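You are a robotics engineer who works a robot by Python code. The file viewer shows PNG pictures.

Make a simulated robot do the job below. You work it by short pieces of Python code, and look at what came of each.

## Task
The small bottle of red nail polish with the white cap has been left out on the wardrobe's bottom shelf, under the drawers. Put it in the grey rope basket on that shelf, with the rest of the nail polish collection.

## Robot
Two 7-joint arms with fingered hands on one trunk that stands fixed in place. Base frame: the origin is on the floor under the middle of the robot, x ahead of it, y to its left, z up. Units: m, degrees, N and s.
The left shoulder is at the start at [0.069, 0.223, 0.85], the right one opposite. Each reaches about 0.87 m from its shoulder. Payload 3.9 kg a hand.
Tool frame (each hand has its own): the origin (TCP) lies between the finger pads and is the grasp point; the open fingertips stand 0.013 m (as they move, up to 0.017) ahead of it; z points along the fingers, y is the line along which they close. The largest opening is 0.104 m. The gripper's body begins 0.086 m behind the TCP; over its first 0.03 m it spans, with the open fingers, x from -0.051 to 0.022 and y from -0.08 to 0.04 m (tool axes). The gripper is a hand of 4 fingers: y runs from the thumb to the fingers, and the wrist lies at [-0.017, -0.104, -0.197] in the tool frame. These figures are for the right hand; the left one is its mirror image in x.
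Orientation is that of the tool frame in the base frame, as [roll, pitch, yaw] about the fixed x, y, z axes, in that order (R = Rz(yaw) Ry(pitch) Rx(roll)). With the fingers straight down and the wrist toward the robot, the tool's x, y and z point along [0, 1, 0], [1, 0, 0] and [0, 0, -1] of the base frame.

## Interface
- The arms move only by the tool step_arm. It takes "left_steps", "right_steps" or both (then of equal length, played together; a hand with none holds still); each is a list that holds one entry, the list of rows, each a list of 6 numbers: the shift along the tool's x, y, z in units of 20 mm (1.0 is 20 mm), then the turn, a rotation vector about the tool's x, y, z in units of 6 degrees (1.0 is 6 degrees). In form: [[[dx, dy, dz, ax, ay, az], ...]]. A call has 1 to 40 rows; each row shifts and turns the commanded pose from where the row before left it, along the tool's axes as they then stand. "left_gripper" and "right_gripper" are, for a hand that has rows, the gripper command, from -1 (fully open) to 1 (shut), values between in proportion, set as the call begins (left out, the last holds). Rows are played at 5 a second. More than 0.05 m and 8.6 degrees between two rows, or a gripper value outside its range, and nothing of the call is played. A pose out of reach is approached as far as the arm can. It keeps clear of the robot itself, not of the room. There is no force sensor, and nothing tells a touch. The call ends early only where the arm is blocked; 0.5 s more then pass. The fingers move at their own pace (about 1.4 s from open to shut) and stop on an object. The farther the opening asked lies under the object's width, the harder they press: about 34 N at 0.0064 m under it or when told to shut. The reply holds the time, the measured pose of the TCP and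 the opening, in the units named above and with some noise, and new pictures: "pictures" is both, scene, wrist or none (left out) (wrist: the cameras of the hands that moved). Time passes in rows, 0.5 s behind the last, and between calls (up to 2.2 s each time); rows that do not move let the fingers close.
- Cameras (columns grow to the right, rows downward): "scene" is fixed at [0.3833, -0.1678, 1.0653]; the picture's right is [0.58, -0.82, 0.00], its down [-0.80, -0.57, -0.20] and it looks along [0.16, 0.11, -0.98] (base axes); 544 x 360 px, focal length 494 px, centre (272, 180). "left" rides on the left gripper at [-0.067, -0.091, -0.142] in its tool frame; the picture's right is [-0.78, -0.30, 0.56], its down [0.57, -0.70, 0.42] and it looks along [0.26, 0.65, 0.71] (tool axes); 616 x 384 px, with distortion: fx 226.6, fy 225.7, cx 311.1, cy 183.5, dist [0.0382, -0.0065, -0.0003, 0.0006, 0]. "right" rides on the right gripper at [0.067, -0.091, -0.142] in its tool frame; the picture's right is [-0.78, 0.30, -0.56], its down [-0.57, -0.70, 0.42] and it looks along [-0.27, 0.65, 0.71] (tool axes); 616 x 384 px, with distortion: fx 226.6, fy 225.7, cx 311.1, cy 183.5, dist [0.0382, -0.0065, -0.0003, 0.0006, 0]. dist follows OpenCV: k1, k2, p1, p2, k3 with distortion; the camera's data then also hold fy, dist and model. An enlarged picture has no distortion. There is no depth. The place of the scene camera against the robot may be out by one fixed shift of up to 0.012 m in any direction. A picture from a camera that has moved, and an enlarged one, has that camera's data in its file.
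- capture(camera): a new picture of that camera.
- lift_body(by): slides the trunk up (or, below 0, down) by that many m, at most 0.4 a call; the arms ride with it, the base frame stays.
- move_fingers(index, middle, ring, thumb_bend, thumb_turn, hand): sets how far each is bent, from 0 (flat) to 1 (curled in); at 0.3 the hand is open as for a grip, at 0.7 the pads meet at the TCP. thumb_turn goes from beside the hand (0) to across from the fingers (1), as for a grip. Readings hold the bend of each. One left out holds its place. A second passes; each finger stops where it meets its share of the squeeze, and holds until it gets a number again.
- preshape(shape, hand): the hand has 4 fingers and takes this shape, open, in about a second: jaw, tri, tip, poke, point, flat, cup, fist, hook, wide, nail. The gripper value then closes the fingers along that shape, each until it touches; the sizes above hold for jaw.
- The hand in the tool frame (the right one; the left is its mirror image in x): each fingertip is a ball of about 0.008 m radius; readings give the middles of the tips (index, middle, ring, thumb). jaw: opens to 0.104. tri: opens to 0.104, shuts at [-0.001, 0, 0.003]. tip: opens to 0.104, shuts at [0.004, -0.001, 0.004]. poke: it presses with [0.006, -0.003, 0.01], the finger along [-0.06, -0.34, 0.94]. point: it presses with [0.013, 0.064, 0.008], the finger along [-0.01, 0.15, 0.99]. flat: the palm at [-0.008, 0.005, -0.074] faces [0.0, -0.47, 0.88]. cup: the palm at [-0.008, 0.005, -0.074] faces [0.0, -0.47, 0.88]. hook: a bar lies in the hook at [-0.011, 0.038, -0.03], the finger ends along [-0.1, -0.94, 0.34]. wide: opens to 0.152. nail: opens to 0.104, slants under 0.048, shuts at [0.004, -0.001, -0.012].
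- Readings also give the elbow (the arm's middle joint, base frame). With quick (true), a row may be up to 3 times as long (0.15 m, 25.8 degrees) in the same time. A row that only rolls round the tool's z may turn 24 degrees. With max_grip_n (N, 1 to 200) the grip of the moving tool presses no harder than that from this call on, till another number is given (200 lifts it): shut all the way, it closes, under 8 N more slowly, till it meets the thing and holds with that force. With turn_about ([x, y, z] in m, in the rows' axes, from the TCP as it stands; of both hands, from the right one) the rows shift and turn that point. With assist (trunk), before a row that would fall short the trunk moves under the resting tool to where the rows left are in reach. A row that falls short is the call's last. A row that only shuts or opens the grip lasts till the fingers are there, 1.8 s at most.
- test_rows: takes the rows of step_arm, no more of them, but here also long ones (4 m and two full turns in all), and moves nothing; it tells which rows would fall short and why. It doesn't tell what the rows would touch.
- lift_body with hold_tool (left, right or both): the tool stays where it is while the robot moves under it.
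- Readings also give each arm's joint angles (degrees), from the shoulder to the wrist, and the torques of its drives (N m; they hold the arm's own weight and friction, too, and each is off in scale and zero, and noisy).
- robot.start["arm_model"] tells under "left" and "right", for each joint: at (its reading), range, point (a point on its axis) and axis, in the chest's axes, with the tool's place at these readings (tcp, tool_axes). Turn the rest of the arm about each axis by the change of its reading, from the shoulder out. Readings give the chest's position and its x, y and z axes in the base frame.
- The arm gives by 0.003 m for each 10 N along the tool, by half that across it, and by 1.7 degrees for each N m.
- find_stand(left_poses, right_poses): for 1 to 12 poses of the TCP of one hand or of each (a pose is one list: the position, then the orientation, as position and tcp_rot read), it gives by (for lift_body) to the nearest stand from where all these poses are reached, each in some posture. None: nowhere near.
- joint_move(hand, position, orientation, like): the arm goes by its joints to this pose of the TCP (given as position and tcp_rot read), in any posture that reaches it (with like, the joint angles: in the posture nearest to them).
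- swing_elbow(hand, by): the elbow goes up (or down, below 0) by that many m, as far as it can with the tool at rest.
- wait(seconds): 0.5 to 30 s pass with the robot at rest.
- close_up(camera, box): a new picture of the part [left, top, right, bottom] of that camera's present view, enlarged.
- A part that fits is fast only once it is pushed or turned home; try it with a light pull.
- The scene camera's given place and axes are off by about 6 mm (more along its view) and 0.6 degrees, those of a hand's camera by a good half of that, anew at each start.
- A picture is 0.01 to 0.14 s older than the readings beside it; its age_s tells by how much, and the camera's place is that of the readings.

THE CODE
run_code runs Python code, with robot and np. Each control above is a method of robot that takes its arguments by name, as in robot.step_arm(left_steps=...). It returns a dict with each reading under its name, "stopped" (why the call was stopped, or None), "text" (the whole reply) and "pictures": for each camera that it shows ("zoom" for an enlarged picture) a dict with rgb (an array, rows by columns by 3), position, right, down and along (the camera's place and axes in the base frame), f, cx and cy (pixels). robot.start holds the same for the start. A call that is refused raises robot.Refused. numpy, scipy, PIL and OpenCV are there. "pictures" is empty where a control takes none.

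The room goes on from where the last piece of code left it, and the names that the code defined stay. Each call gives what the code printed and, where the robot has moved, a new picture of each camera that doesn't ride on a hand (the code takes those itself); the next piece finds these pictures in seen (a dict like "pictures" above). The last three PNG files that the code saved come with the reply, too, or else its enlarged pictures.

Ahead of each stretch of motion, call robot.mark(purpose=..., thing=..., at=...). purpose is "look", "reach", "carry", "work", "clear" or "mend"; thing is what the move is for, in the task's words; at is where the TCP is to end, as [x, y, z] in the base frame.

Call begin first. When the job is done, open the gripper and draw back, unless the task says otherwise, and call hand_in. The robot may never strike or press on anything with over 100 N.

Request:
begin()

```text
The code runs in /workdir/runs/start0.
time: 0.0
left_position: [0.4715, 0.0638, 0.4769]
left_tcp_rot: [-179.9, -0.1, 90.1]
left_finger_gap: 0.1037
left_shape: jaw
left_bend: [0.3, 0.3, 0.3, 0.3, 0.98]
left_fingertips: [[-0.0122, 0.0587, 0.0024], [0.0109, 0.0603, 0.0047], [0.0346, 0.0602, -0.001], [-0.0007, -0.0596, 0.001]]
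left_joint angles: [-4.0, 3.5, -36.8, 116.0, -20.4, -80.1, 33.9]
left_joint torques: [7.21, -2.72, 0.34, 5.9, -0.76, 0.83, 0.14]
left_elbow: [0.0747, 0.2227, 0.56]
right_position: [0.3772, -0.2191, 0.5043]
right_tcp_rot: [-179.9, 0.0, 90.1]
right_finger_gap: 0.1038
right_shape: jaw
right_bend: [0.3, 0.3, 0.3, 0.3, 0.98]
right_fingertips: [[0.0118, 0.0591, 0.0026], [-0.0104, 0.0593, 0.0037], [-0.035, 0.0586, -0.0002], [0.0004, -0.0597, 0.0006]]
right_joint angles: [-26.8, 27.2, -22.0, 143.8, -2.8, -75.1, 28.9]
right_joint torques: [3.12, 2.21, 2.9, 7.6, -1.02, 0.63, 0.08]
right_elbow: [-0.0416, -0.3399, 0.6052]
trunk travel left (down, up): [-0.303, 0.637]
chest position: [-0.0005, -0.0006, 0.8486]
chest axes: [[1.0, 0.0, -0.0001], [0.0, 1.0, 0.0001], [0.0001, -0.0001, 1.0]]
at 0 s; pictures: scene
```

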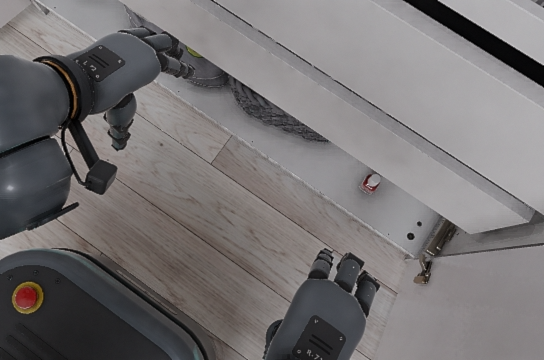

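```python
from PIL import Image
import json
print(robot.start.keys())
print(robot.start['arm_model'])
P={}
for c in ['scene','left','right']:
    r=robot.capture(camera=c)
    p=r['pictures'][c]; P[c]=p
    print(c,{k:v for k,v in p.items() if k!='rgb'})
    Image.fromarray(p['rgb']).resize((p['rgb'].shape[1]*2,p['rgb'].shape[0]*2),Image.LANCZOS).save(f'{c}0.png')
```

```text
dict_keys(['stopped', 'text', 'time', 'left_position', 'left_tcp_rot', 'left_finger_gap', 'left_shape', 'left_bend', 'left_fingertips', 'left_joint angles', 'left_joint torques', 'left_elbow', 'right_position', 'right_tcp_rot', 'right_finger_gap', 'right_shape', 'right_bend', 'right_fingertips', 'right_joint angles', 'right_joint torques', 'right_elbow', 'trunk travel left (down, up)', 'chest position', 'chest axes', 'pictures', 'arm_model'])
{'left': {'at': [-4.01, 3.49, -36.82, 115.96, -20.41, -80.1, 33.86], 'range': [[-66.0, 170.0], [-23.0, 147.0], [-147.0, 147.0], [2.0, 144.0], [-164.0, 164.0], [-115.0, 115.0], [-172.0, 172.0]], 'point': [[0.0699, 0.1536, 0.0001], [0.0685, 0.2231, 0.0001], [0.0626, 0.2283, -0.0863], [0.0729, 0.2232, -0.2906], [0.1642, 0.1573, -0.2797], [0.367, 0.0811, -0.1769], [0.4001, 0.0811, -0.2208]], 'axis': [[0.0, -0.9554, -0.2955], [0.9976, 0.0207, -0.0668], [0.068, -0.0602, 0.9959], [-0.5846, -0.8113, -0.0091], [-0.7566, 0.5492, -0.3548], [-0.4458, -0.8303, -0.3346], [-0.6013, 0.0008, 0.799]], 'slides': [False, False, False, False, False, False, False], 'tcp': [0.4713, 0.0641, -0.3735], 'tool_axes': [[0.0007, 1.0, -0.0005], [1.0, -0.0007, -0.0006], [-0.0006, -0.0005, -1.0]]}, 'right': {'at': [-26.79, 27.16, -21.96, 143.76, -2.8, -75.07, 28.91], 'range': [[-66.0, 170.0], [-23.0, 147.0], [-147.0, 147.0], [2.0, 144.0], [-164.0, 164.0], [-115.0, 115.0], [-172.0, 172.0]], 'point':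 [[0.0699, -0.1535, 0.0001], [0.0607, -0.2223, 0.0022], [0.0222, -0.2592, -0.0662], [-0.0439, -0.339, -0.2427], [0.0581, -0.2904, -0.237], [0.2743, -0.2359, -0.1489], [0.3074, -0.2358, -0.1928]], 'axis': [[0.0, -0.9553, 0.2956], [-0.8927, 0.1332, 0.4306], [-0.4439, -0.4253, -0.7887], [0.4061, -0.8801, 0.246], [0.8302, 0.4678, 0.3032], [0.387, -0.8751, 0.2906], [0.6016, 0.0008, -0.7988]], 'slides': [False, False, False, False, False, False, False], 'tcp': [0.3787, -0.2189, -0.3454], 'tool_axes': [[-0.0009, 1.0, 0.0003], [1.0, 0.0009, -0.0003], [-0.0003, 0.0003, -1.0]]}}
scene {'position': array([ 0.3833, -0.1678,  1.0653]), 'right': array([ 0.5778, -0.8162,  0.    ]), 'down': array([-0.8003, -0.5665, -0.1964]), 'along': array([ 0.1603,  0.1135, -0.9805]), 'f': 494.5, 'cx': 272.0, 'cy': 180.0, 'age_s': 0.114}
left {'position': array([ 0.3798, -0.0028,  0.6193]), 'right': array([-0.2981, -0.7763, -0.5555]), 'down': array([-0.7   ,  0.5734, -0.4256]), 'along': array([ 0.649 ,  0.262 , -0.7144]), 'f': 226.6, 'cx': 311.1, 'cy': 183.5, 'fy': 225.7, 'dist': array([ 0.0382, -0.0065, -0.0003,  0.0006,  0.    ]), 'model': 'radial', 'age_s': 0.107}
right {'position': array([ 0.2878, -0.1526,  0.6466]), 'right': array([ 0.2969, -0.7757,  0.5569]), 'down': array([-0.7012, -0.573 , -0.4242]), 'along': array([ 0.6482, -0.2646, -0.7141]), 'f': 226.6, 'cx': 311.1, 'cy': 183.5, 'fy': 225.7, 'dist': array([ 0.0382, -0.0065, -0.0003,  0.0006,  0.    ]), 'model': 'radial', 'age_s': 0.108}
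at 0 s; pictures: scene0.png, left0.png, right0.png
```

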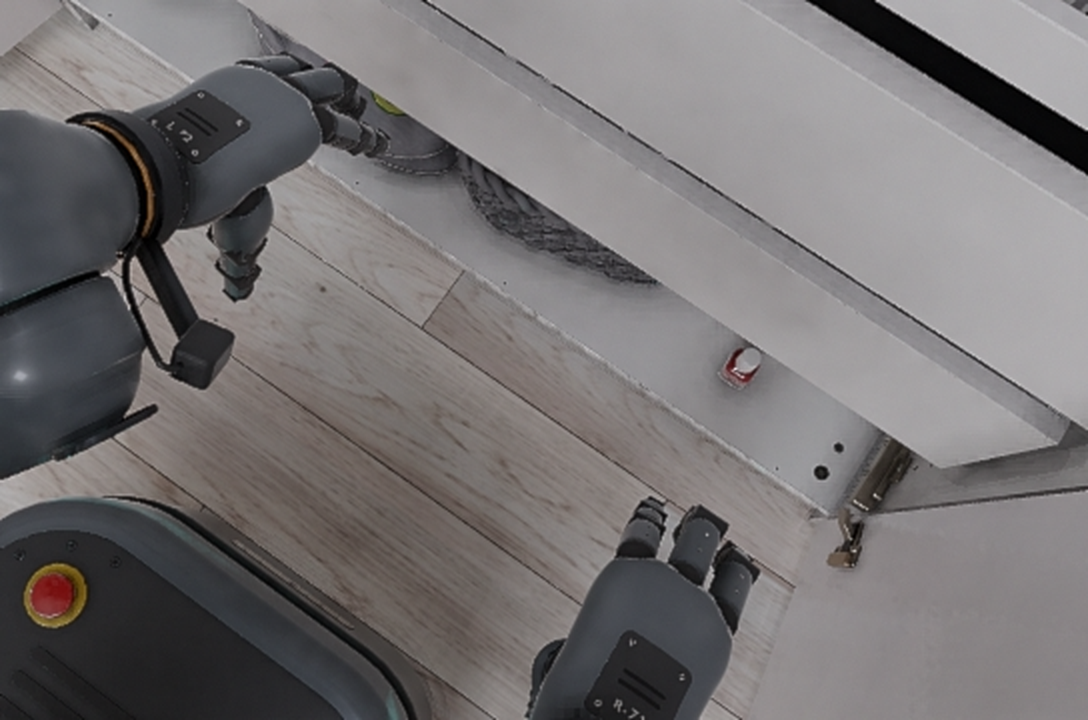

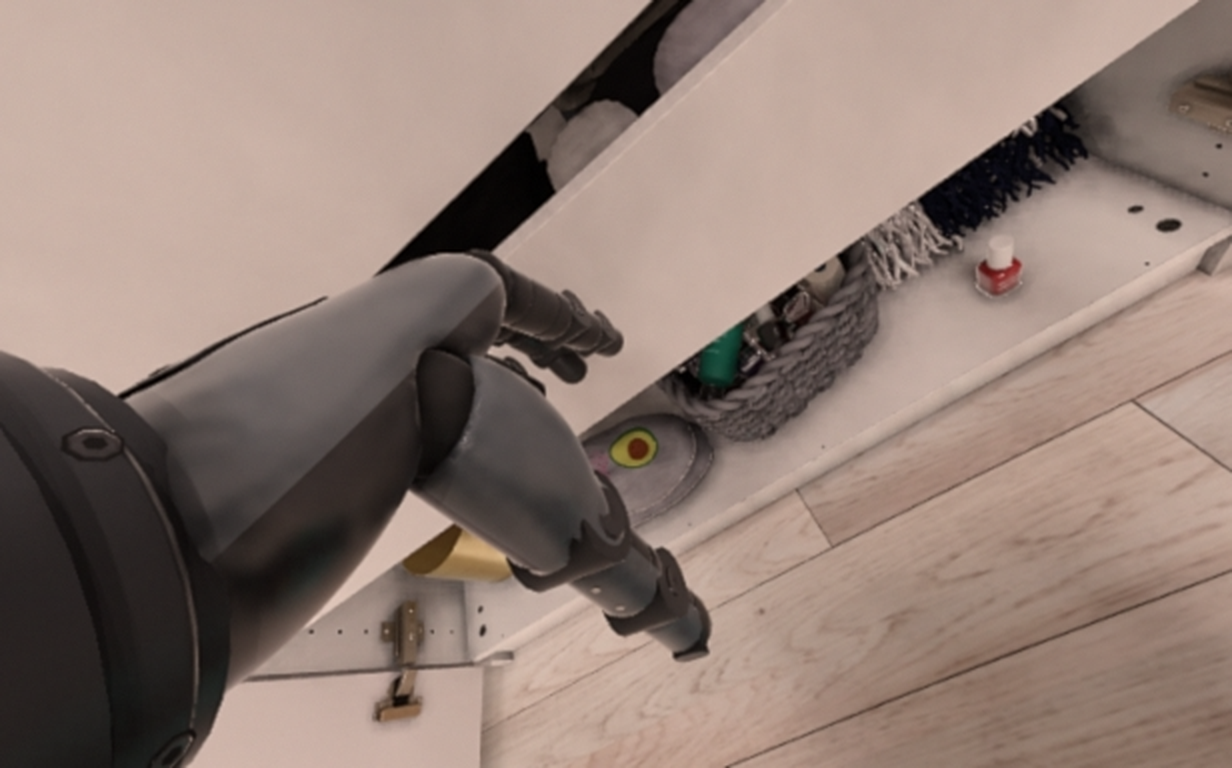

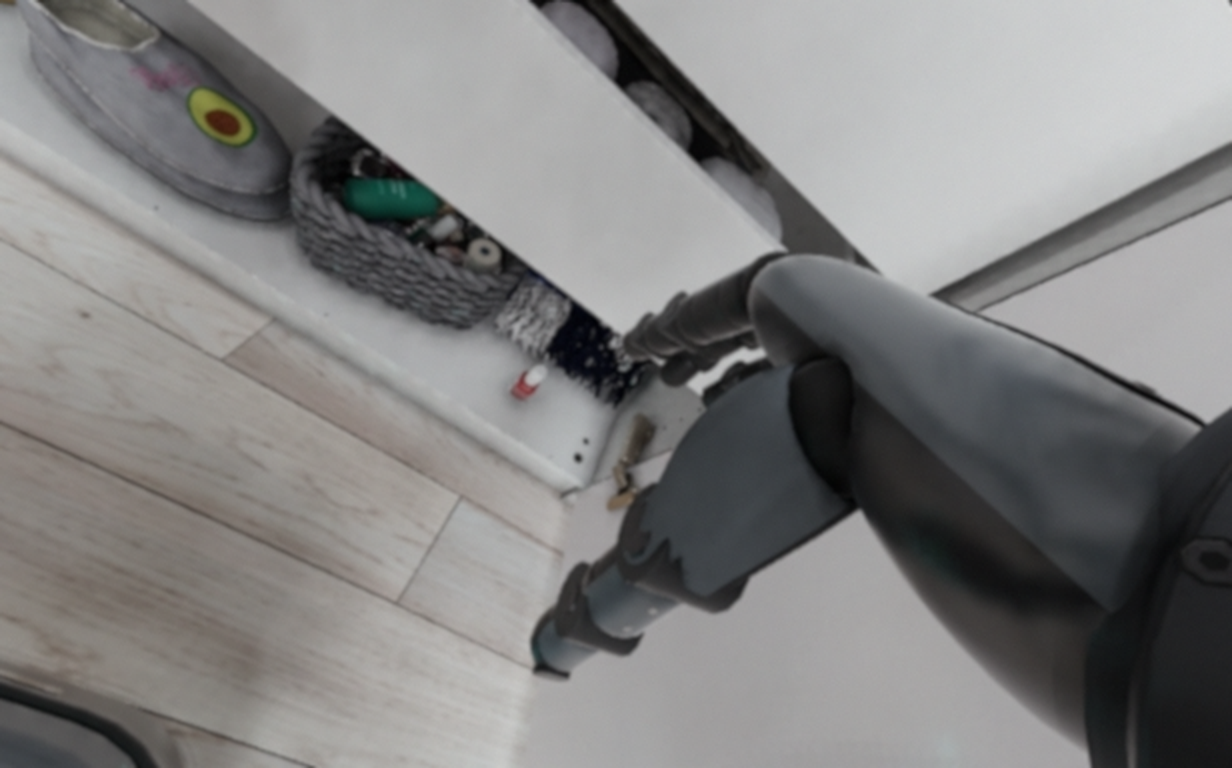

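```python
Z={}
def zoom(cam,box,name):
    r=robot.close_up(camera=cam,box=box)
    p=r['pictures']['zoom']; Z[name]=p
    Image.fromarray(p['rgb']).save(name+'.png')
    print(name,p['rgb'].shape,{k:v for k,v in p.items() if k!='rgb'})
    return p
zoom('scene',[335,155,425,215],'zs')
zoom('left',[450,95,553,160],'zl')
zoom('right',[215,160,318,225],'zr')
```

```text
zs (360, 544, 3) {'position': array([ 0.3833, -0.1678,  1.0653]), 'right': array([ 0.5778, -0.8162,  0.    ]), 'down': array([-0.8003, -0.5665, -0.1964]), 'along': array([ 0.1603,  0.1135, -0.9805]), 'f': 2967.3, 'cx': -376.0, 'cy': 150.0, 'age_s': 0.114}
zl (385, 616, 3) {'position': array([ 0.3798, -0.0028,  0.6193]), 'right': array([-0.2981, -0.7763, -0.5555]), 'down': array([-0.7   ,  0.5734, -0.4256]), 'along': array([ 0.649 ,  0.262 , -0.7144]), 'f': 1355.0, 'cx': -798.1, 'cy': 521.0, 'age_s': 0.107}
zr (385, 616, 3) {'position': array([ 0.2878, -0.1526,  0.6466]), 'right': array([ 0.2969, -0.7757,  0.5569]), 'down': array([-0.7012, -0.573 , -0.4242]), 'along': array([ 0.6482, -0.2646, -0.7141]), 'f': 1337.8, 'cx': 569.5, 'cy': 139.1, 'age_s': 0.108}
at 0 s; pictures: zs.png, zl.png, zr.png
```

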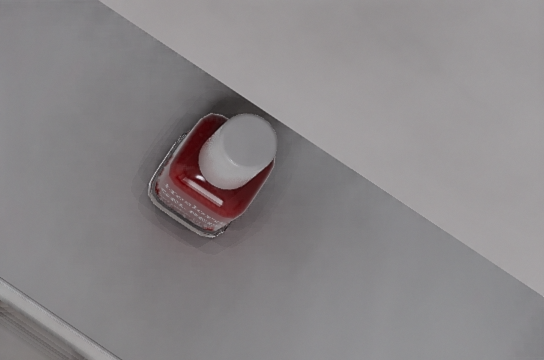

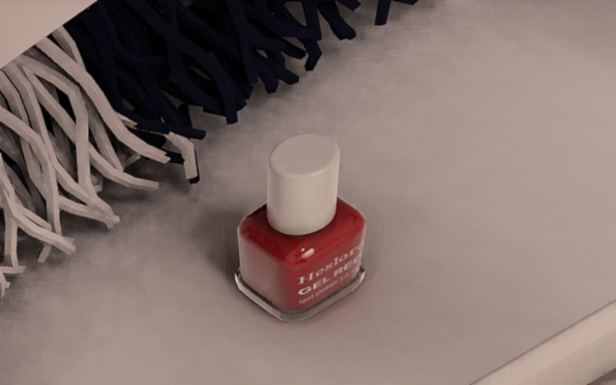

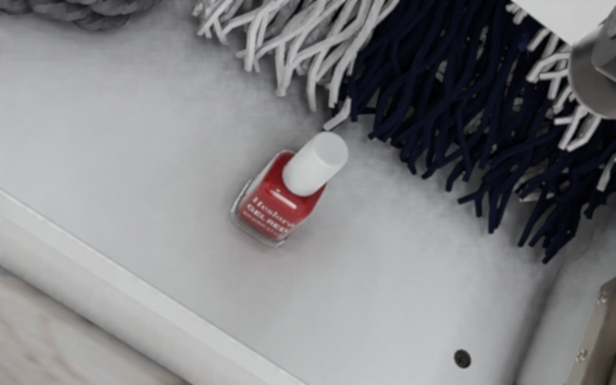

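```python
import cv2
def ray(p,u,v):
    if 'dist' in p and p.get('dist') is not None:
        K=np.array([[p['f'],0,p['cx']],[0,p.get('fy',p['f']),p['cy']],[0,0,1]])
        x,y=cv2.undistortPoints(np.array([[[u,v]]],float),K,np.array(p['dist']))[0,0]
    else:
        x=(u-p['cx'])/p['f']; y=(v-p['cy'])/p['f']
    d=np.array(p['along'])+x*np.array(p['right'])+y*np.array(p['down'])
    return np.array(p['position']),d/np.linalg.norm(d)
def tri(*obs):
    A=np.zeros((3,3));b=np.zeros(3);rs=[]
    for p,u,v in obs:
        o,d=ray(p,u,v);M=np.eye(3)-np.outer(d,d);A+=M;b+=M@o;rs.append((o,d))
    X=np.linalg.solve(A,b)
    return X.round(4),[round(float(np.linalg.norm(np.cross(X-o,d))),4) for o,d in rs]
def onz(p,u,v,z):
    o,d=ray(p,u,v);return (o+d*(z-o[2])/d[2]).round(4)
def onx(p,u,v,x):
    o,d=ray(p,u,v);return (o+d*(x-o[0])/d[0]).round(4)
def proj(p,X):
    X=np.array(X,float)-p['position']
    c=np.array([X@p['right'],X@p['down'],X@p['along']])
    if 'dist' in p:
        K=np.array([[p['f'],0,p['cx']],[0,p.get('fy',p['f']),p['cy']],[0,0,1]])
        return cv2.projectPoints(c[None],np.zeros(3),np.zeros(3),K,np.array(p['dist']))[0][0,0]
    return np.array([p['cx']+p['f']*c[0]/c[2],p['cy']+p['f']*c[1]/c[2]])
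print('captop',tri((Z['zs'],250,140),(Z['zl'],303,155),(Z['zr'],331,149)))
print('captop LR',tri((Z['zl'],303,155),(Z['zr'],331,149)))
print('captop LS',tri((Z['zl'],303,155),(Z['zs'],250,140)))
print('hole', tri((P['scene'],410.5,236),(P['left'],584.5,112.5),(P['right'],289.2,228.8)))
print('hole2', tri((P['scene'],419.5,223.5),(P['left'],567.5,104.5),(P['right'],293,220.5)))
zoom('scene',[205,55,345,148],'bs')
zoom('left',[310,110,470,230],'bl')
zoom('right',[130,45,290,175],'br')
```

```text
captop (array([ 0.6403, -0.2266,  0.1637]), [0.0083, 0.0039, 0.0045])
captop LR (array([ 0.6384, -0.2303,  0.1623]), [0.0005, 0.0005])
captop LS (array([ 0.6374, -0.2223,  0.1743]), [0.0056, 0.0056])
hole (array([ 0.6023, -0.3468,  0.0933]), [0.0076, 0.0027, 0.0049])
hole2 (array([ 0.6338, -0.3488,  0.0907]), [0.0078, 0.0032, 0.0047])
bs (360, 544, 3) {'position': array([ 0.3833, -0.1678,  1.0653]), 'right': array([ 0.5778, -0.8162,  0.    ]), 'down': array([-0.8003, -0.5665, -0.1964]), 'along': array([ 0.1603,  0.1135, -0.9805]), 'f': 1914.4, 'cx': 260.4, 'cy': 483.9, 'age_s': 0.114}
bl (385, 616, 3) {'position': array([ 0.3798, -0.0028,  0.6193]), 'right': array([-0.2981, -0.7763, -0.5555]), 'down': array([-0.7   ,  0.5734, -0.4256]), 'along': array([ 0.649 ,  0.262 , -0.7144]), 'f': 726.5, 'cx': 59.4, 'cy': 235.6, 'age_s': 0.107}
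br (385, 616, 3) {'position': array([ 0.2878, -0.1526,  0.6466]), 'right': array([ 0.2969, -0.7757,  0.5569]), 'down': array([-0.7012, -0.573 , -0.4242]), 'along': array([ 0.6482, -0.2646, -0.7141]), 'f': 677.5, 'cx': 604.6, 'cy': 409.9, 'age_s': 0.108}
at 0 s; pictures: bs.png, bl.png, br.png
```

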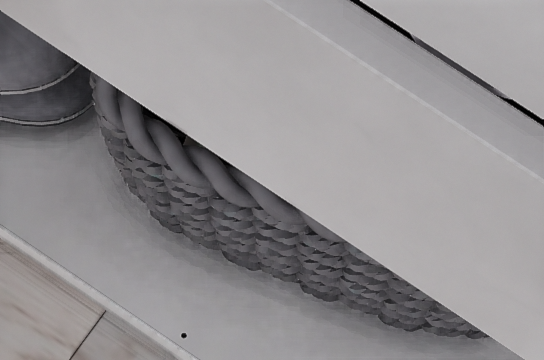

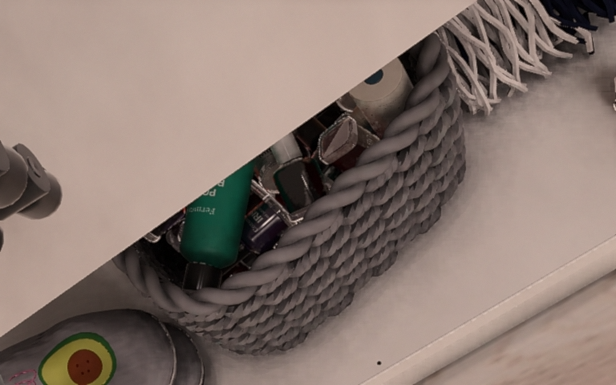

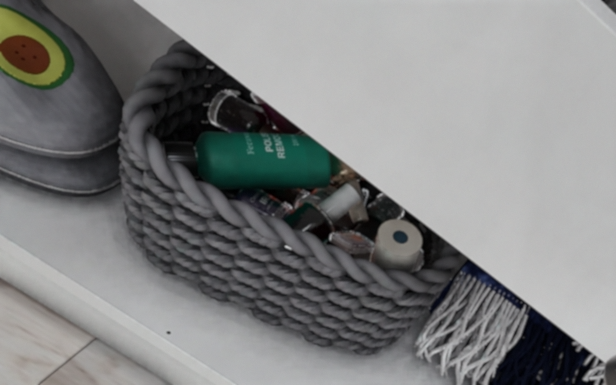

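```python
print('dot',tri((Z['bl'],379,363),(Z['br'],168.5,332)),tri((Z['bl'],379,363),(Z['br'],168.5,332),(Z['bs'],184,335)))
print('bluedot',tri((Z['bl'],374,76),(Z['br'],400,237)))
print('hole', tri((P['left'],584.5,112.5),(P['right'],289.2,228.8)))
print('hole2', tri((P['left'],567.5,104.5),(P['right'],293,220.5)))
print('avocado',tri((Z['bl'],85,367),(Z['br'],24,54)))
def plane(p,a,b):
    o,d1=ray(p,*a);_,d2=ray(p,*b);n=np.cross(d1,d2);n/=np.linalg.norm(n);return n,n@o
def line(*pl):
    N=np.array([n for n,_ in pl]);c=np.array([k for _,k in pl])
    d=np.linalg.svd(N)[2][-1]; d=d/d[1]
    out=[]
    for y in (-0.3,0,0.2):
        xz,res,_,_=np.linalg.lstsq(N[:,[0,2]],c-N[:,1]*y,rcond=None)
        out.append((np.array([xz[0],y,xz[1]]).round(4),res))
    return d.round(4),out
pl_l=plane(Z['bl'],(0,338),(476,0)); pl_r=plane(Z['br'],(135,0),(600,364)); pl_s=plane(Z['bs'],(0,11),(524,360))
print('drawer bottom LS',line(pl_l,pl_s));print('RS',line(pl_r,pl_s));print('LR',line(pl_l,pl_r))
for pl in (pl_l,pl_r,pl_s): print(pl)
# shelf front edge
for nm,a,b in (('bl',(360,385),(616,238)),('br',(0,238),(200,385)),('bs',(0,227),(195,358))):
    print(nm,onz(Z[nm],*a,0.095),onz(Z[nm],*b,0.095))
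```

```text
dot (array([0.5784, 0.0085, 0.0962]), [0.0015, 0.0015]) (array([0.5812, 0.0138, 0.0938]), [0.0059, 0.0045, 0.0099])
bluedot (array([ 0.6781, -0.0914,  0.2373]), [0.0003, 0.0003])
hole (array([ 0.6026, -0.3527,  0.087 ]), [0.0005, 0.0005])
hole2 (array([ 0.633 , -0.3534,  0.0868]), [0.0006, 0.0006])
avocado (array([0.6472, 0.1758, 0.1926]), [0.0019, 0.0019])
drawer bottom LS (array([-0.0076,  1.    ,  0.0103]), [(array([ 0.6044, -0.3   ,  0.3341]), array([], dtype=float64)), (array([0.6021, 0.    , 0.3372]), array([], dtype=float64)), (array([0.6006, 0.2   , 0.3393]), array([], dtype=float64))])
RS (array([-0.0148,  1.    ,  0.0341]), [(array([ 0.6056, -0.3   ,  0.33  ]), array([], dtype=float64)), (array([0.6012, 0.    , 0.3402]), array([], dtype=float64)), (array([0.5982, 0.2   , 0.347 ]), array([], dtype=float64))])
LR (array([-0.0669,  1.    ,  0.0856]), [(array([ 0.6148, -0.3   ,  0.3209]), array([], dtype=float64)), (array([0.5947, 0.    , 0.3466]), array([], dtype=float64)), (array([0.5813, 0.2   , 0.3637]), array([], dtype=float64))])
(array([-7.85415673e-01,  4.32685552e-04, -6.18968524e-01]), np.float64(-0.6816292910275614))
(array([-0.70247962,  0.01391454, -0.71156783]), np.float64(-0.6643967500901848))
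(array([-0.95741178, -0.00427749, -0.28869428]), np.float64(-0.6738041928797727))
bl [0.5738 0.027  0.095 ] [ 0.5719 -0.1548  0.095 ]
br [0.5683 0.1338 0.095 ] [ 0.5535 -0.0351  0.095 ]
bs [0.5756 0.1378 0.095 ] [0.577  0.0113 0.095 ]
at 0 s; pictures: none, as the robot has not moved
```

```python
def projN(p,X):
    X=X-p['position']
    c=np.stack([X@p['right'],X@p['down'],X@p['along']],-1)
    x=c[...,0]/c[...,2];y=c[...,1]/c[...,2]
    if 'dist' in p:
        k1,k2,p1,p2,k3=p['dist'];r2=x*x+y*y;s=1+k1*r2+k2*r2*r2
        x,y=x*s+2*p1*x*y+p2*(r2+2*x*x),y*s+p1*(r2+2*y*y)+2*p2*x*y
    return p['cx']+p['f']*x,p['cy']+p.get('fy',p['f'])*y
def ortho(p,z,xr,yr,res=0.0005,grid=0.02):
    xs=np.arange(xr[1],xr[0],-res);ys=np.arange(yr[1],yr[0],-res)
    XX,YY=np.meshgrid(xs,ys,indexing='ij')
    u,v=projN(p,np.stack([XX,YY,np.full_like(XX,z)],-1))
    im=cv2.remap(p['rgb'],u.astype('f4'),v.astype('f4'),cv2.INTER_LINEAR).copy()
    im=(255*(im/255.)**0.7).astype('u1')
    if grid:
        for x in np.arange(np.ceil(xr[0]/grid)*grid,xr[1],grid):
            r=int((xr[1]-x)/res); cv2.line(im,(0,r),(8,r),(255,255,0),1); cv2.putText(im,f'{x:.2f}',(10,r+4),0,0.35,(255,255,0),1)
        for y in np.arange(np.ceil(yr[0]/grid)*grid,yr[1],grid):
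            c=int((yr[1]-y)/res); cv2.putText(im,f'{y:.2f}',(c-14,im.shape[0]-4),0,0.33,(255,255,0),1)
            for x in np.arange(np.ceil(xr[0]/grid)*grid,xr[1],grid):
                cv2.circle(im,(c,int((xr[1]-x)/res)),1,(255,255,0),-1)
    return im
rows=[]
for z in (0.18,0.195,0.21):
    rows.append(np.hstack([ortho(Z[n],z,(0.58,0.76),(-0.16,0.14)) for n in ('bl','br')]))
Image.fromarray(np.vstack(rows)).save('o1.png')
Image.fromarray(np.hstack([ortho(Z[n],0.09,(0.59,0.71),(-0.29,-0.18),res=0.00025,grid=0.01) for n in ('zl','zr','zs')])).save('o2.png')
```

```text
at 0 s; pictures: o1.png, o2.png
```

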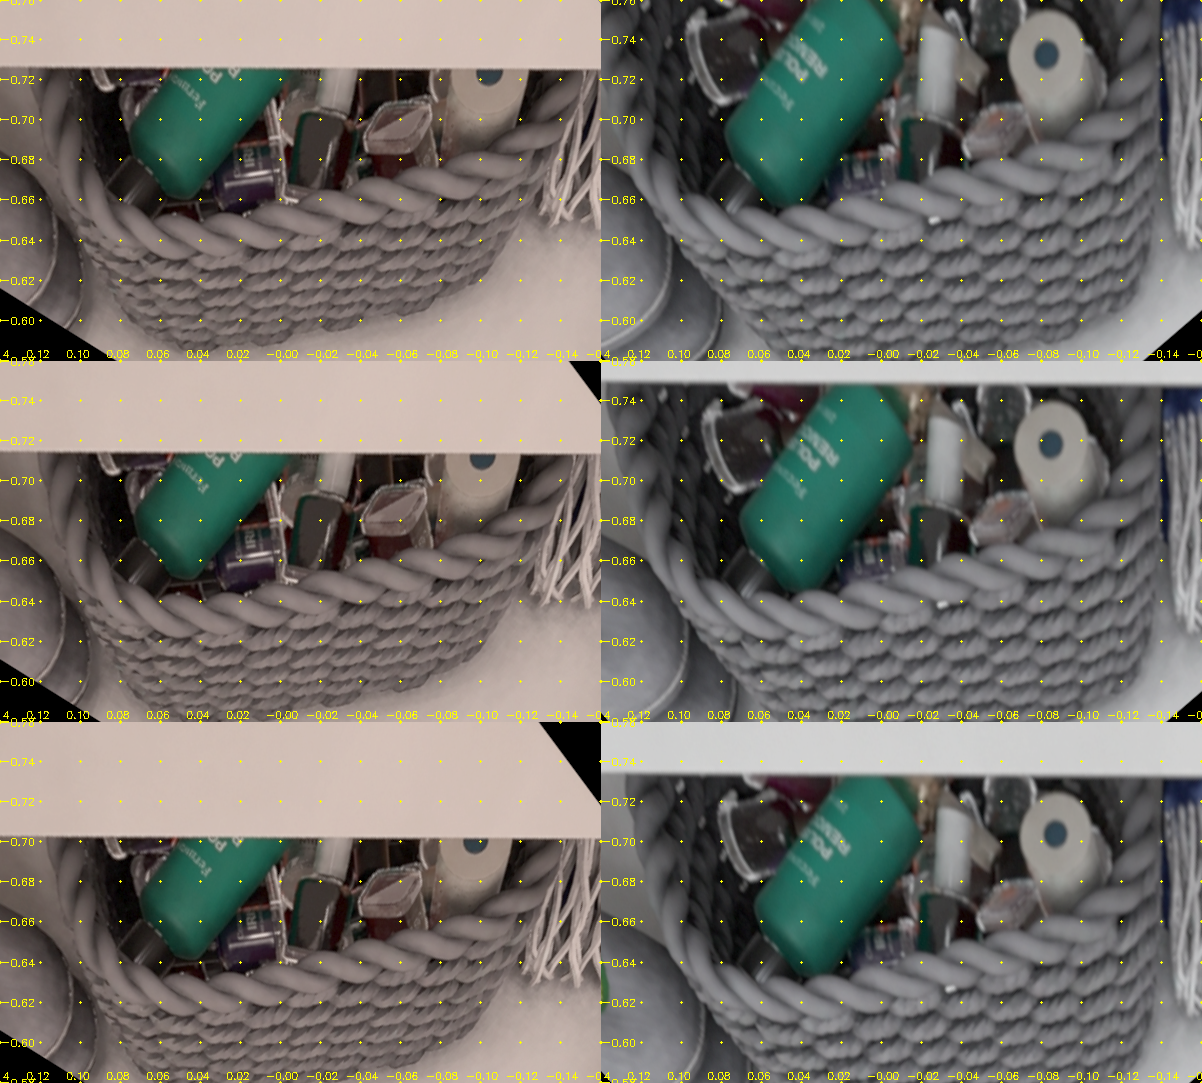

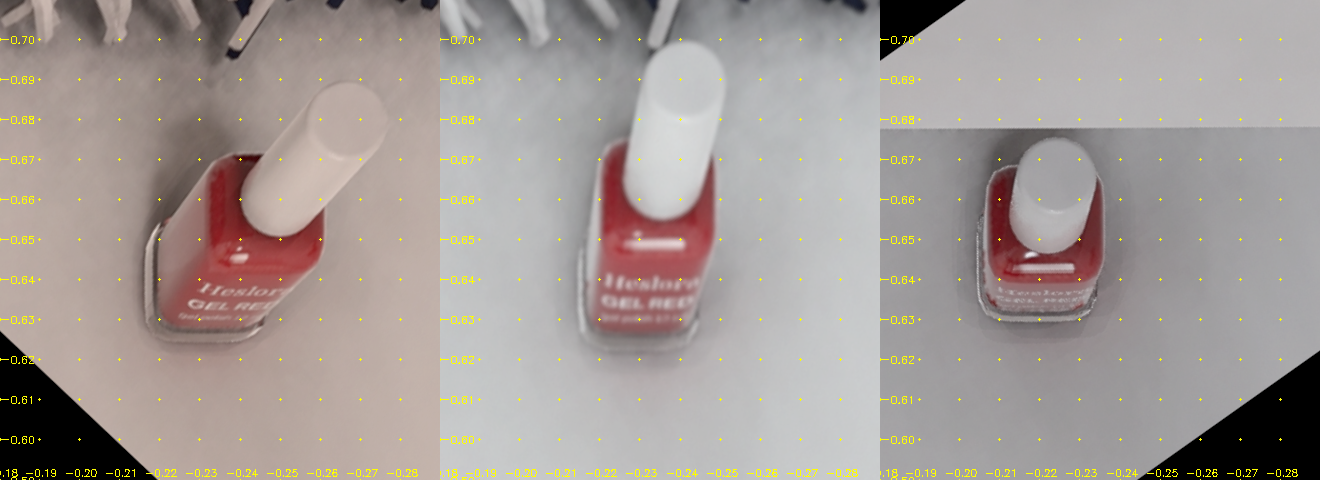

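```python
from scipy.spatial.transform import Rotation as Rot
def Rh(yaw,pitch,roll=0):
    # right hand, handshake: x up, z forward
    R0=np.array([[0,0,1],[0,-1,0],[1,0,0]],float).T
    R0=np.column_stack([[0,0,1],[0,-1,0],[1,0,0]]).astype(float)
    return Rot.from_euler('z',yaw,degrees=True).as_matrix()@Rot.from_euler('y',pitch,degrees=True).as_matrix()@R0@Rot.from_euler('z',roll,degrees=True).as_matrix()
def eul(R): return Rot.from_matrix(R).as_euler('xyz',degrees=True).round(2).tolist()
for yaw in (0,20,40):
  for pitch in (10,25,40):
    R=Rh(yaw,pitch)
    r=robot.find_stand(right_poses=[[0.638,-0.23,0.148]+eul(R),[0.70,-0.03,0.26]+eul(R)])
    print(yaw,pitch,r['text'][:200])
# door and base
for z in (0.08,):
    print('door bottom',onz(P['scene'],405,265,z),onz(P['scene'],375,358,z))
    print('door bottom R',onz(P['right'],284,255,z),onz(P['right'],258,380,z))
    print('left door',onz(P['left'],241,335,z),onz(P['left'],241,380,z), onz(P['left'],236,328,0.09))
for z in (0.1,0.2,0.3):
    print('base',z,onz(P['scene'],110,255,z),onz(P['scene'],190,315,z),onz(P['right'],0,342,z),onz(P['right'],70,378,z))
```

```text
0 10 by: None
0 25 by: None
0 40 by: -0.3
20 10 by: -0.2
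20 25 by: None
20 40 by: -0.3
40 10 by: -0.2
40 25 by: -0.2
40 40 by: -0.3
door bottom [ 0.5564 -0.3654  0.08  ] [ 0.3763 -0.4119  0.08  ]
door bottom R [ 0.5304 -0.3713  0.08  ] [ 0.2804 -0.423   0.08  ]
left door [0.5612 0.5694 0.08  ] [0.4658 0.5812 0.08  ] [0.5815 0.5762 0.09  ]
base 0.1 [0.2396 0.114  0.1   ] [ 0.2396 -0.0799  0.1   ] [ 0.2214 -0.0365  0.1   ] [ 0.2097 -0.1348  0.1   ]
base 0.2 [0.2545 0.0848 0.2   ] [ 0.2544 -0.089   0.2   ] [ 0.2336 -0.0577  0.2   ] [ 0.224 -0.138  0.2  ]
base 0.3 [0.2694 0.0556 0.3   ] [ 0.2693 -0.0981  0.3   ] [ 0.2457 -0.079   0.3   ] [ 0.2383 -0.1413  0.3   ]
at 0 s; pictures: scene
```

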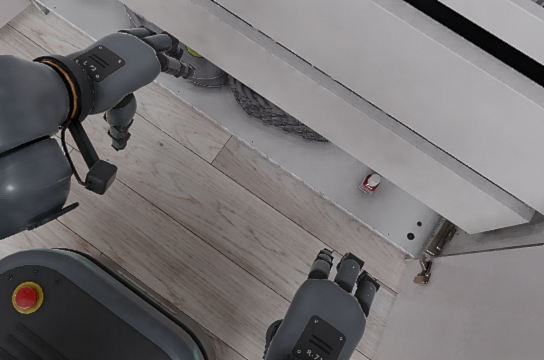

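```python
from scipy.optimize import least_squares
AM=robot.start['arm_model']
def fk(q,hand='right',cz=0.8486,full=False):
    m=AM[hand];R=np.eye(3);t=np.zeros(3);pts=[]
    for i in range(7):
        ax=np.array(m['axis'][i]);ax=ax/np.linalg.norm(ax);p=np.array(m['point'][i])
        pts.append(R@p+t+[0,0,cz])
        Ri=Rot.from_rotvec(ax*np.radians(q[i]-m['at'][i])).as_matrix()
        t=R@(p-Ri@p)+t;R=R@Ri
    T=R@np.array(m['tcp'])+t+[0,0,cz];RR=R@np.array(m['tool_axes']).T
    return (T,RR,np.array(pts)) if full else (T,RR)
def ik(p,R,q0,hand='right',cz=0.5486,w=0.0003):
    rg=np.array(AM[hand]['range']);q0=np.clip(q0,rg[:,0]+1.01,rg[:,1]-1.01)
    def f(q):
        T,RR=fk(q,hand,cz)
        return np.r_[T-p,0.2*Rot.from_matrix(RR@R.T).as_rotvec(),w*np.radians(q-q0)]
    s=least_squares(f,q0,bounds=(rg[:,0]+1,rg[:,1]-1))
    return s.x,np.linalg.norm(s.fun[:6])
np.set_printoptions(suppress=True,precision=3,linewidth=160)
q0=np.array(AM['right']['at'])
print(fk(q0,full=True))
for yaw in (0,20,40):
  for pitch in (10,25,40):
    R=Rh(yaw,pitch)
    q,e=ik(np.array([0.638,-0.23,0.148]),R,np.array([30,20,-20,60,-80,-30,28.]))
    q2,e2=ik(np.array([0.70,-0.03,0.26]),R,q)
    print(yaw,pitch,q.round(),round(e,4),fk(q,cz=0.5486,full=True)[2][[3,5]].ravel(),q2.round(),round(e2,4))
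```

```text
(array([ 0.379, -0.219,  0.503]), array([[-0.001,  1.   , -0.   ],
       [ 1.   ,  0.001,  0.   ],
       [ 0.   , -0.   , -1.   ]]), array([[ 0.07 , -0.153,  0.849],
       [ 0.061, -0.222,  0.851],
       [ 0.022, -0.259,  0.782],
       [-0.044, -0.339,  0.606],
       [ 0.058, -0.29 ,  0.612],
       [ 0.274, -0.236,  0.7  ],
       [ 0.307, -0.236,  0.656]]))
0 10 [  1. -10.  -4.  74. -90. -42. 171.] 0.0379 [ 0.106 -0.171  0.265  0.443 -0.136  0.215] [ 25. -20. -15.  56. -90. -65. 171.] 0.0256
0 25 [  4.  -6. -10.  72. -80. -51. 165.] 0.0 [ 0.12  -0.187  0.264  0.453 -0.126  0.216] [ 30. -22. -13.  52. -81. -71. 163.] 0.0
0 40 [  8. -17.   0.  75. -73. -53. 137.] 0.0 [ 0.135 -0.136  0.278  0.477 -0.126  0.261] [ 37. -22. -13.  52. -65. -80. 146.] 0.0
20 10 [ -4.   4.  -5.  93. 113.  22. -23.] 0.0 [ 0.08  -0.241  0.259  0.418 -0.199  0.166] [ 13. -15. -13.  88. 108.  40. -37.] 0.0
20 25 [ -2. -14.   5.  80. -79. -17. 144.] 0.0 [ 0.092 -0.158  0.266  0.428 -0.195  0.216] [ 17. -22. -11.  70. -78. -46. 143.] 0.0
20 40 [  4. -22.   8.  85. -55. -32. 102.] 0.0 [ 0.115 -0.118  0.281  0.451 -0.187  0.261] [ 24. -22. -12.  70. -62. -61. 123.] 0.0
40 10 [ -2.   0.  -2.  78. -13.   5.  97.] 0.0 [ 0.091 -0.224  0.259  0.42  -0.276  0.166] [ 12.  -7. -15.  73. -80. -17. 163.] 0.0
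40 25 [ -2.   1.  -4.  88.  -9. -16.  85.] 0.0 [ 0.087 -0.226  0.259  0.429 -0.269  0.216] [ 12. -22.  -7.  81. -47. -29. 104.] 0.0
40 40 [  2.  -7.   2.  93. -12. -35.  68.] 0.0 [ 0.107 -0.186  0.263  0.447 -0.254  0.261] [ 19. -22.  -8.  81. -42. -48.  92.] 0.0
at 0 s; pictures: none, as the robot has not moved
```

```python
from scipy.spatial.transform import Slerp
def interp(p0,R0,p1,R1,n):
    s=Slerp([0,1],Rot.from_matrix([R0,R1]))
    return [(np.array(p0)+(np.array(p1)-np.array(p0))*t,s(t).as_matrix()) for t in np.linspace(0,1,n+1)[1:]]
def sim(wps,cz,q=None,n=10):
    q=q0.copy() if q is None else q
    p,R=fk(q,cz=cz)
    for p1,R1 in wps:
        em=0
        for pp,RR in interp(p,R,p1,R1,n):
            q,e=ik(pp,RR,q,cz=cz);em=max(em,e)
        print('  ',np.array(p1),q.round(),round(em,4),'elbow',fk(q,cz=cz,full=True)[2][3])
        p,R=p1,R1
for by in (-0.2,-0.25):
  for yaw,pitch in ((25,20),(40,20),(30,30)):
    R=Rh(yaw,pitch);print(by,yaw,pitch)
    g=np.array([0.638,-0.23,0.148])
    sim([(g-0.09*R[:,2],R),(g,R),([0.70,-0.03,0.26],R)],0.8486+by)
```

```text
-0.2 25 20
   [ 0.561 -0.266  0.179] [-11. -20.  12.  88.   8.  -0.  53.] 0.0 elbow [ 0.051 -0.131  0.374]
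   [ 0.638 -0.23   0.148] [  9. -21.  24.  66.   9.   7.  45.] 0.0 elbow [ 0.138 -0.127  0.382]
   [ 0.7  -0.03  0.26] [ 13. -22.   0.  76. 105.  27. -45.] 0.0065 elbow [ 0.154 -0.112  0.392]
-0.2 40 20
   [ 0.573 -0.284  0.179] [-11.   8.  -2.  89.  41.  -5.  44.] 0.0 elbow [ 0.041 -0.263  0.362]
   [ 0.638 -0.23   0.148] [ 3.  2. -2. 70. 40.  1. 40.] 0.0 elbow [ 0.116 -0.233  0.362]
   [ 0.7  -0.03  0.26] [ 15.  -6. -14.  59. -90. -17. 171.] 0.012 elbow [ 0.17  -0.183  0.377]
-0.2 30 30
   [ 0.571 -0.269  0.193] [ -9. -19.  11.  93.  -5. -15.  58.] 0.0 elbow [ 0.057 -0.136  0.372]
   [ 0.638 -0.23   0.148] [ 10. -22.  26.  65. -34.  -0.  79.] 0.0004 elbow [ 0.14  -0.124  0.384]
   [ 0.7  -0.03  0.26] [ 16. -21.  -1.  59. -85. -28. 145.] 0.0057 elbow [ 0.165 -0.111  0.396]
-0.25 25 20
   [ 0.561 -0.266  0.179] [-14. -22.   9.  96.  -9.  -6.  68.] 0.0 elbow [ 0.04  -0.119  0.329]
   [ 0.638 -0.23   0.148] [  5. -22.  19.  76.  -4.   0.  59.] 0.01 elbow [ 0.119 -0.123  0.33 ]
   [ 0.7  -0.03  0.26] [ 14. -17. -10.  63. -89. -34. 161.] 0.0176 elbow [ 0.161 -0.129  0.338]
-0.25 40 20
   [ 0.573 -0.284  0.179] [-13.   2.   3.  99.  34. -15.  45.] 0.0 elbow [ 0.032 -0.234  0.311]
   [ 0.638 -0.23   0.148] [  0.  -5.   5.  82.  29. -10.  42.] 0.0 elbow [ 0.101 -0.199  0.311]
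   [ 0.7  -0.03  0.26] [ 12. -22.  -0.  69. -73. -12. 131.] 0.0 elbow [ 0.148 -0.111  0.341]
-0.25 30 30
   [ 0.571 -0.269  0.193] [-12. -19.   8. 102.  -8. -22.  62.] 0.0 elbow [ 0.048 -0.132  0.323]
   [ 0.638 -0.23   0.148] [  5. -22.  17.  78. -27. -11.  75.] 0.0 elbow [ 0.118 -0.122  0.33 ]
   [ 0.7  -0.03  0.26] [ 15. -22.  -7.  69. -71. -34. 130.] 0.0 elbow [ 0.16  -0.107  0.346]
at 0 s; pictures: none, as the robot has not moved
```

```python
robot.mark(purpose='reach',thing='small bottle of red nail polish',at=[0.377,-0.219,0.254])
r=robot.lift_body(by=-0.25);print(r['text'])
P1={}
for c in ['left','right']:
    p=robot.capture(camera=c)['pictures'][c];P1[c]=p
    Image.fromarray(p['rgb']).resize((1232,768),Image.LANCZOS).save(f'{c}1.png')
```

```text
time: 3.6
left_position: [0.4713, 0.0636, 0.228]
left_tcp_rot: [-179.9, -0.1, 90.1]
left_finger_gap: 0.1037
left_shape: jaw
left_bend: [0.3, 0.3, 0.3, 0.3, 0.98]
left_fingertips: [[-0.0122, 0.0587, 0.0024], [0.0109, 0.0603, 0.0047], [0.0346, 0.0602, -0.001], [-0.0007, -0.0596, 0.001]]
left_joint angles: [-4.0, 3.5, -36.9, 115.9, -20.5, -80.1, 33.9]
left_joint torques: [6.73, -2.25, 0.29, 5.64, -0.76, 0.94, 0.17]
left_elbow: [0.0716, 0.2247, 0.3107]
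right_position: [0.378, -0.2196, 0.2559]
right_tcp_rot: [-179.9, 0.0, 90.1]
right_finger_gap: 0.1038
right_shape: jaw
right_bend: [0.3, 0.3, 0.3, 0.3, 0.98]
right_fingertips: [[0.0118, 0.0591, 0.0026], [-0.0104, 0.0593, 0.0037], [-0.0352, 0.0601, 0.0007], [0.0004, -0.0597, 0.0006]]
right_joint angles: [-26.8, 27.2, -21.9, 143.7, -2.8, -74.9, 29.0]
right_joint torques: [2.61, 1.88, 2.81, 7.25, -1.06, 0.69, 0.09]
right_elbow: [-0.0457, -0.3378, 0.3579]
trunk travel left (down, up): [-0.053, 0.887]
chest position: [-0.0014, -0.0004, 0.6011]
chest axes: [[1.0, 0.0, -0.0001], [0.0, 1.0, 0.0001], [0.0001, -0.0001, 1.0]]
at 4 s; pictures: scene, left1.png, right1.png
```

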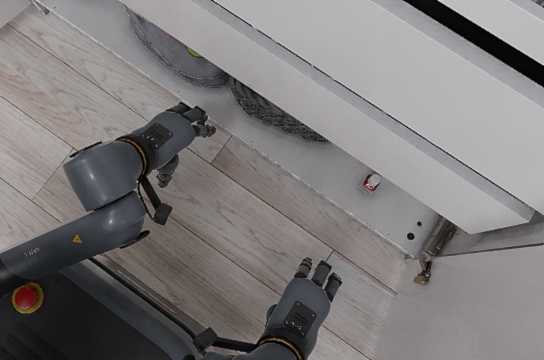

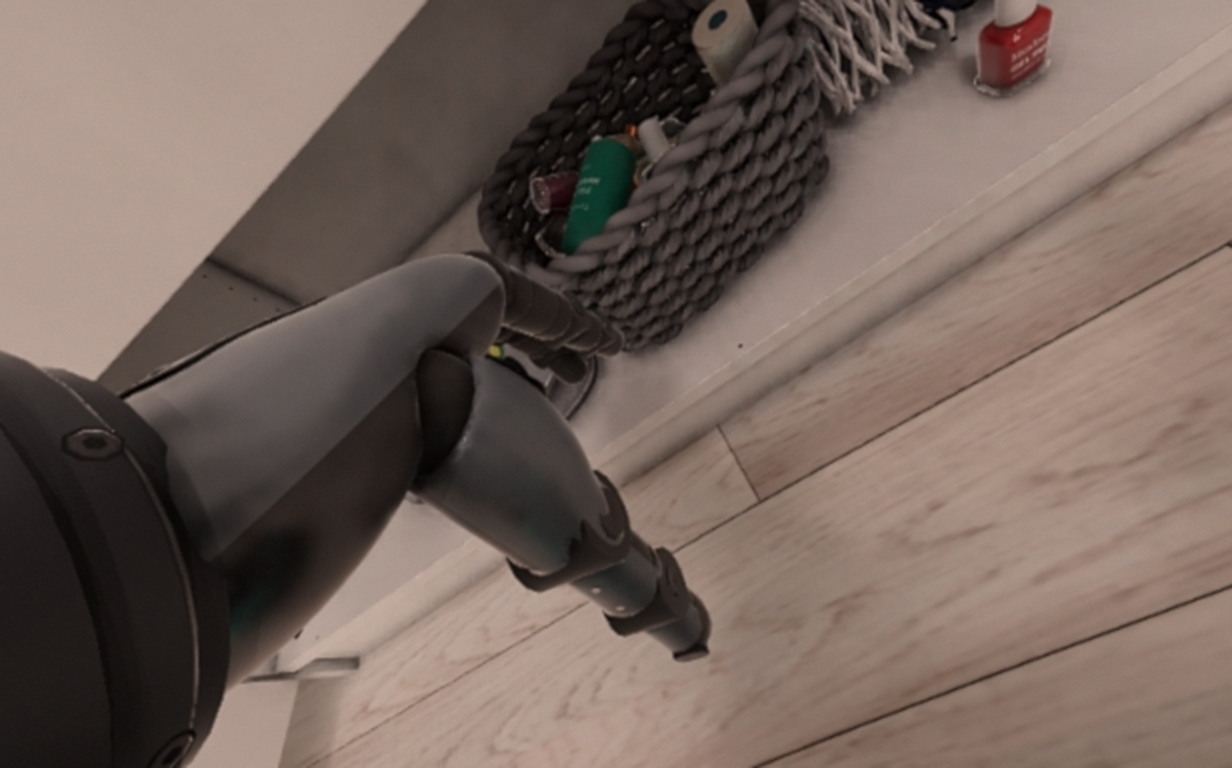

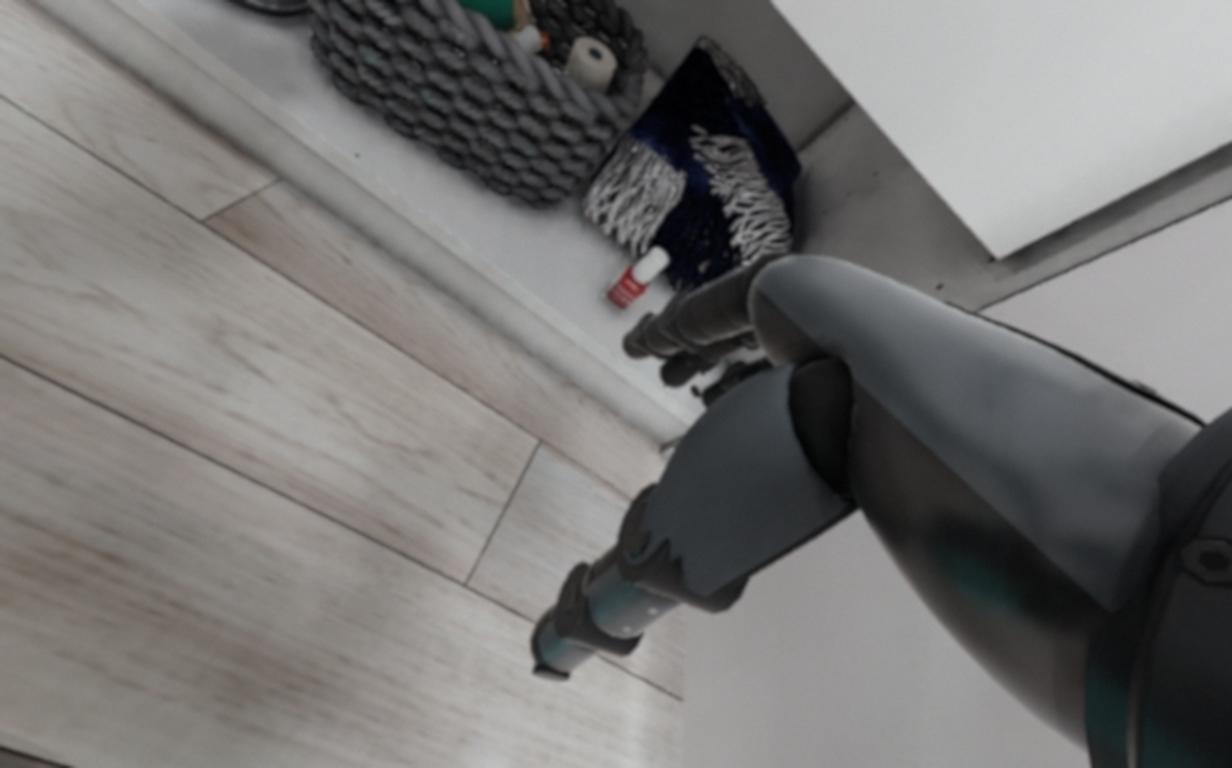

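```python
zoom('left',[232,0,424,120],'bl1')
zoom('left',[250,30,378,110],'bl1b')
zoom('right',[190,0,340,94],'br1')
```

```text
bl1 (385, 616, 3) {'position': array([ 0.38 , -0.003,  0.37 ]), 'right': array([-0.295, -0.777, -0.556]), 'down': array([-0.702,  0.572, -0.425]), 'along': array([ 0.648,  0.265, -0.714]), 'f': 734.6, 'cx': 254.5, 'cy': 586.5, 'age_s': 0.111}
bl1b (385, 616, 3) {'position': array([ 0.38 , -0.003,  0.37 ]), 'right': array([-0.295, -0.777, -0.556]), 'down': array([-0.702,  0.572, -0.425]), 'along': array([ 0.648,  0.265, -0.714]), 'f': 1098.1, 'cx': 294.3, 'cy': 737.3, 'age_s': 0.111}
br1 (385, 616, 3) {'position': array([ 0.287, -0.152,  0.398]), 'right': array([ 0.297, -0.775,  0.557]), 'down': array([-0.7  , -0.574, -0.425]), 'along': array([ 0.65 , -0.264, -0.713]), 'f': 942.3, 'cx': 496.5, 'cy': 750.9, 'age_s': 0.112}
at 4 s; pictures: bl1.png, bl1b.png, br1.png
```

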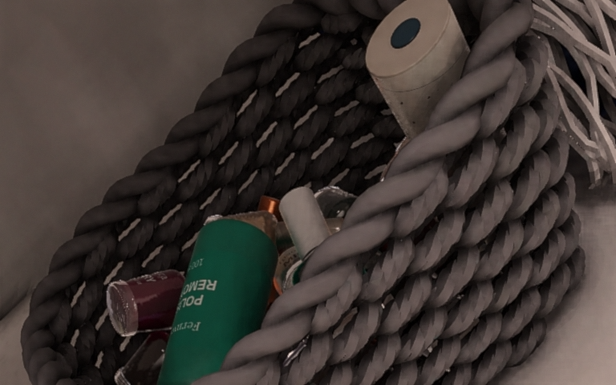

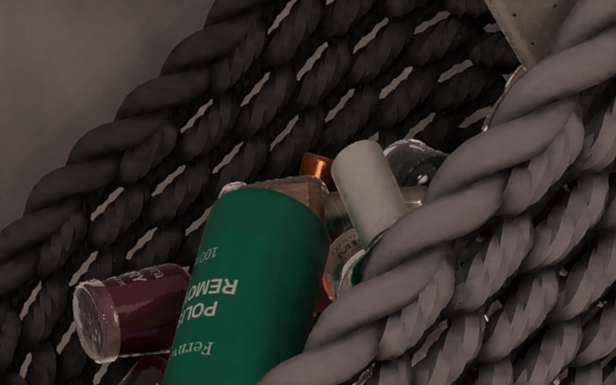

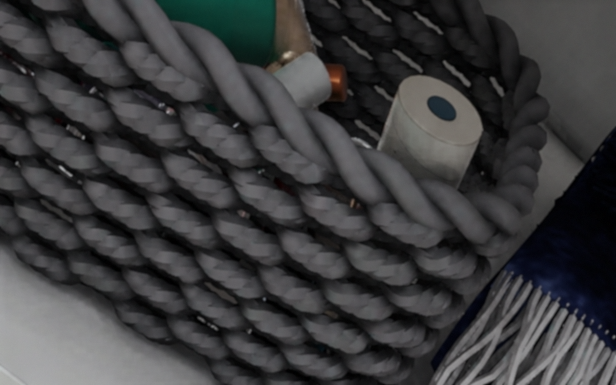

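```python
zoom('left',[455,0,558,65],'zl1')
zoom('right',[270,105,373,170],'zr1')
```

```text
zl1 (385, 616, 3) {'position': array([ 0.38 , -0.003,  0.37 ]), 'right': array([-0.295, -0.777, -0.556]), 'down': array([-0.702,  0.572, -0.425]), 'along': array([ 0.648,  0.265, -0.714]), 'f': 1360.3, 'cx': -821.0, 'cy': 1070.4, 'age_s': 0.111}
zr1 (385, 616, 3) {'position': array([ 0.287, -0.152,  0.398]), 'right': array([ 0.297, -0.775,  0.557]), 'down': array([-0.7  , -0.574, -0.425]), 'along': array([ 0.65 , -0.264, -0.713]), 'f': 1342.9, 'cx': 246.9, 'cy': 464.9, 'age_s': 0.112}
at 4 s; pictures: zl1.png, zr1.png
```

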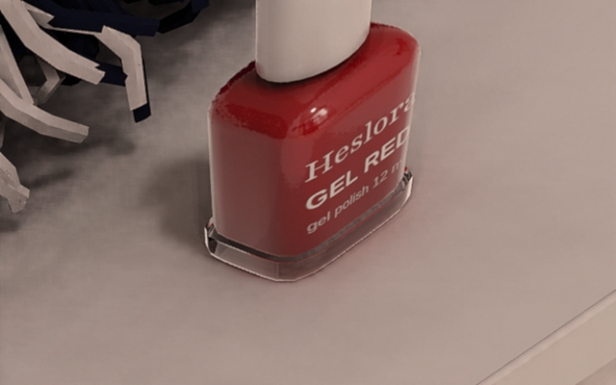

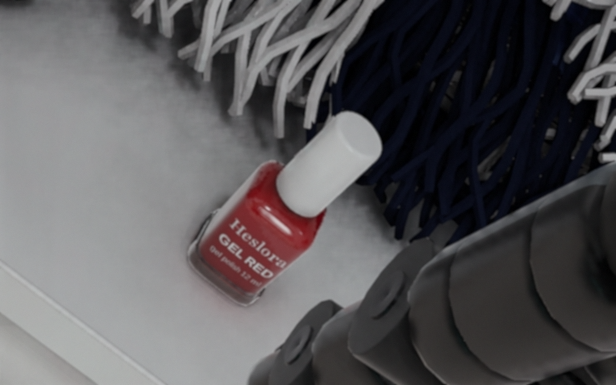

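```python
print('captop',tri((Z['zl'],303,155),(Z['zr'],331,149),(Z['zr1'],358,134)))
print('bluedot',tri((Z['bl'],374,76),(Z['br'],400,237),(Z['bl1'],405,33),(Z['br1'],441,108)))
print('dot',tri((Z['bl'],379,363),(Z['br'],168.5,332),(P1['left'],370,172.6),(P1['right'],178.5,77.3)))
print('whitecap',tri((Z['br'],352,193),(Z['bl1'],294,196),(Z['br1'],318,75)))
print('orange',tri((Z['bl1'],269,201),(Z['br1'],342,82)))
print('G of GEL',tri((Z['zl'],303,291),(Z['zr'],250,207),(Z['zl1'],315,199),(Z['zr1'],223,239)))
print('green R',tri((Z['br'],281,157),(Z['bl1b'],230,287)))
print('green P',tri((Z['br'],269,149),(Z['bl1b'],213,312),(Z['bl'],211,193)))
print('green F',tri((Z['br'],251,152),(Z['bl1b'],207,349),(Z['bl'],212,212)))
pl_r1=plane(P1['right'],(386,0),(497,128)); pl_l1=plane(P1['left'],(214,0),(50,187))
print('drawer',line(pl_l,pl_r,pl_r1,pl_l1))
rows=[]
for z in (0.19,0.2,0.21):
    rows.append(np.hstack([ortho(p,z,(0.60,0.86),(-0.17,0.14),res=0.0007) for p in (Z['bl'],Z['br'],P1['left'])]))
Image.fromarray(np.vstack(rows)).save('o1.png')
```

```text
captop (array([ 0.636, -0.229,  0.166]), [0.0006, 0.001, 0.0005])
bluedot (array([ 0.68 , -0.091,  0.235]), [0.0012, 0.0002, 0.0018, 0.0015])
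dot (array([0.578, 0.009, 0.095]), [0.002, 0.001, 0.0002, 0.0012])
whitecap (array([ 0.732, -0.032,  0.189]), [0.0004, 0.0005, 0.0008])
orange (array([ 0.805, -0.024,  0.16 ]), [0.001, 0.001])
G of GEL (array([ 0.625, -0.22 ,  0.109]), [0.0007, 0.0014, 0.0011, 0.0006])
green R (array([0.711, 0.024, 0.194]), [0.0, 0.0])
green P (array([0.713, 0.033, 0.191]), [0.0015, 0.001, 0.0011])
green F (array([0.699, 0.04 , 0.19 ]), [0.001, 0.0006, 0.001])
drawer (array([0.004, 1.   , 0.006]), [(array([ 0.591, -0.3  ,  0.348]), array([0.])), (array([0.592, 0.   , 0.35 ]), array([0.])), (array([0.593, 0.2  , 0.351]), array([0.]))])
at 4 s; pictures: o1.png
```

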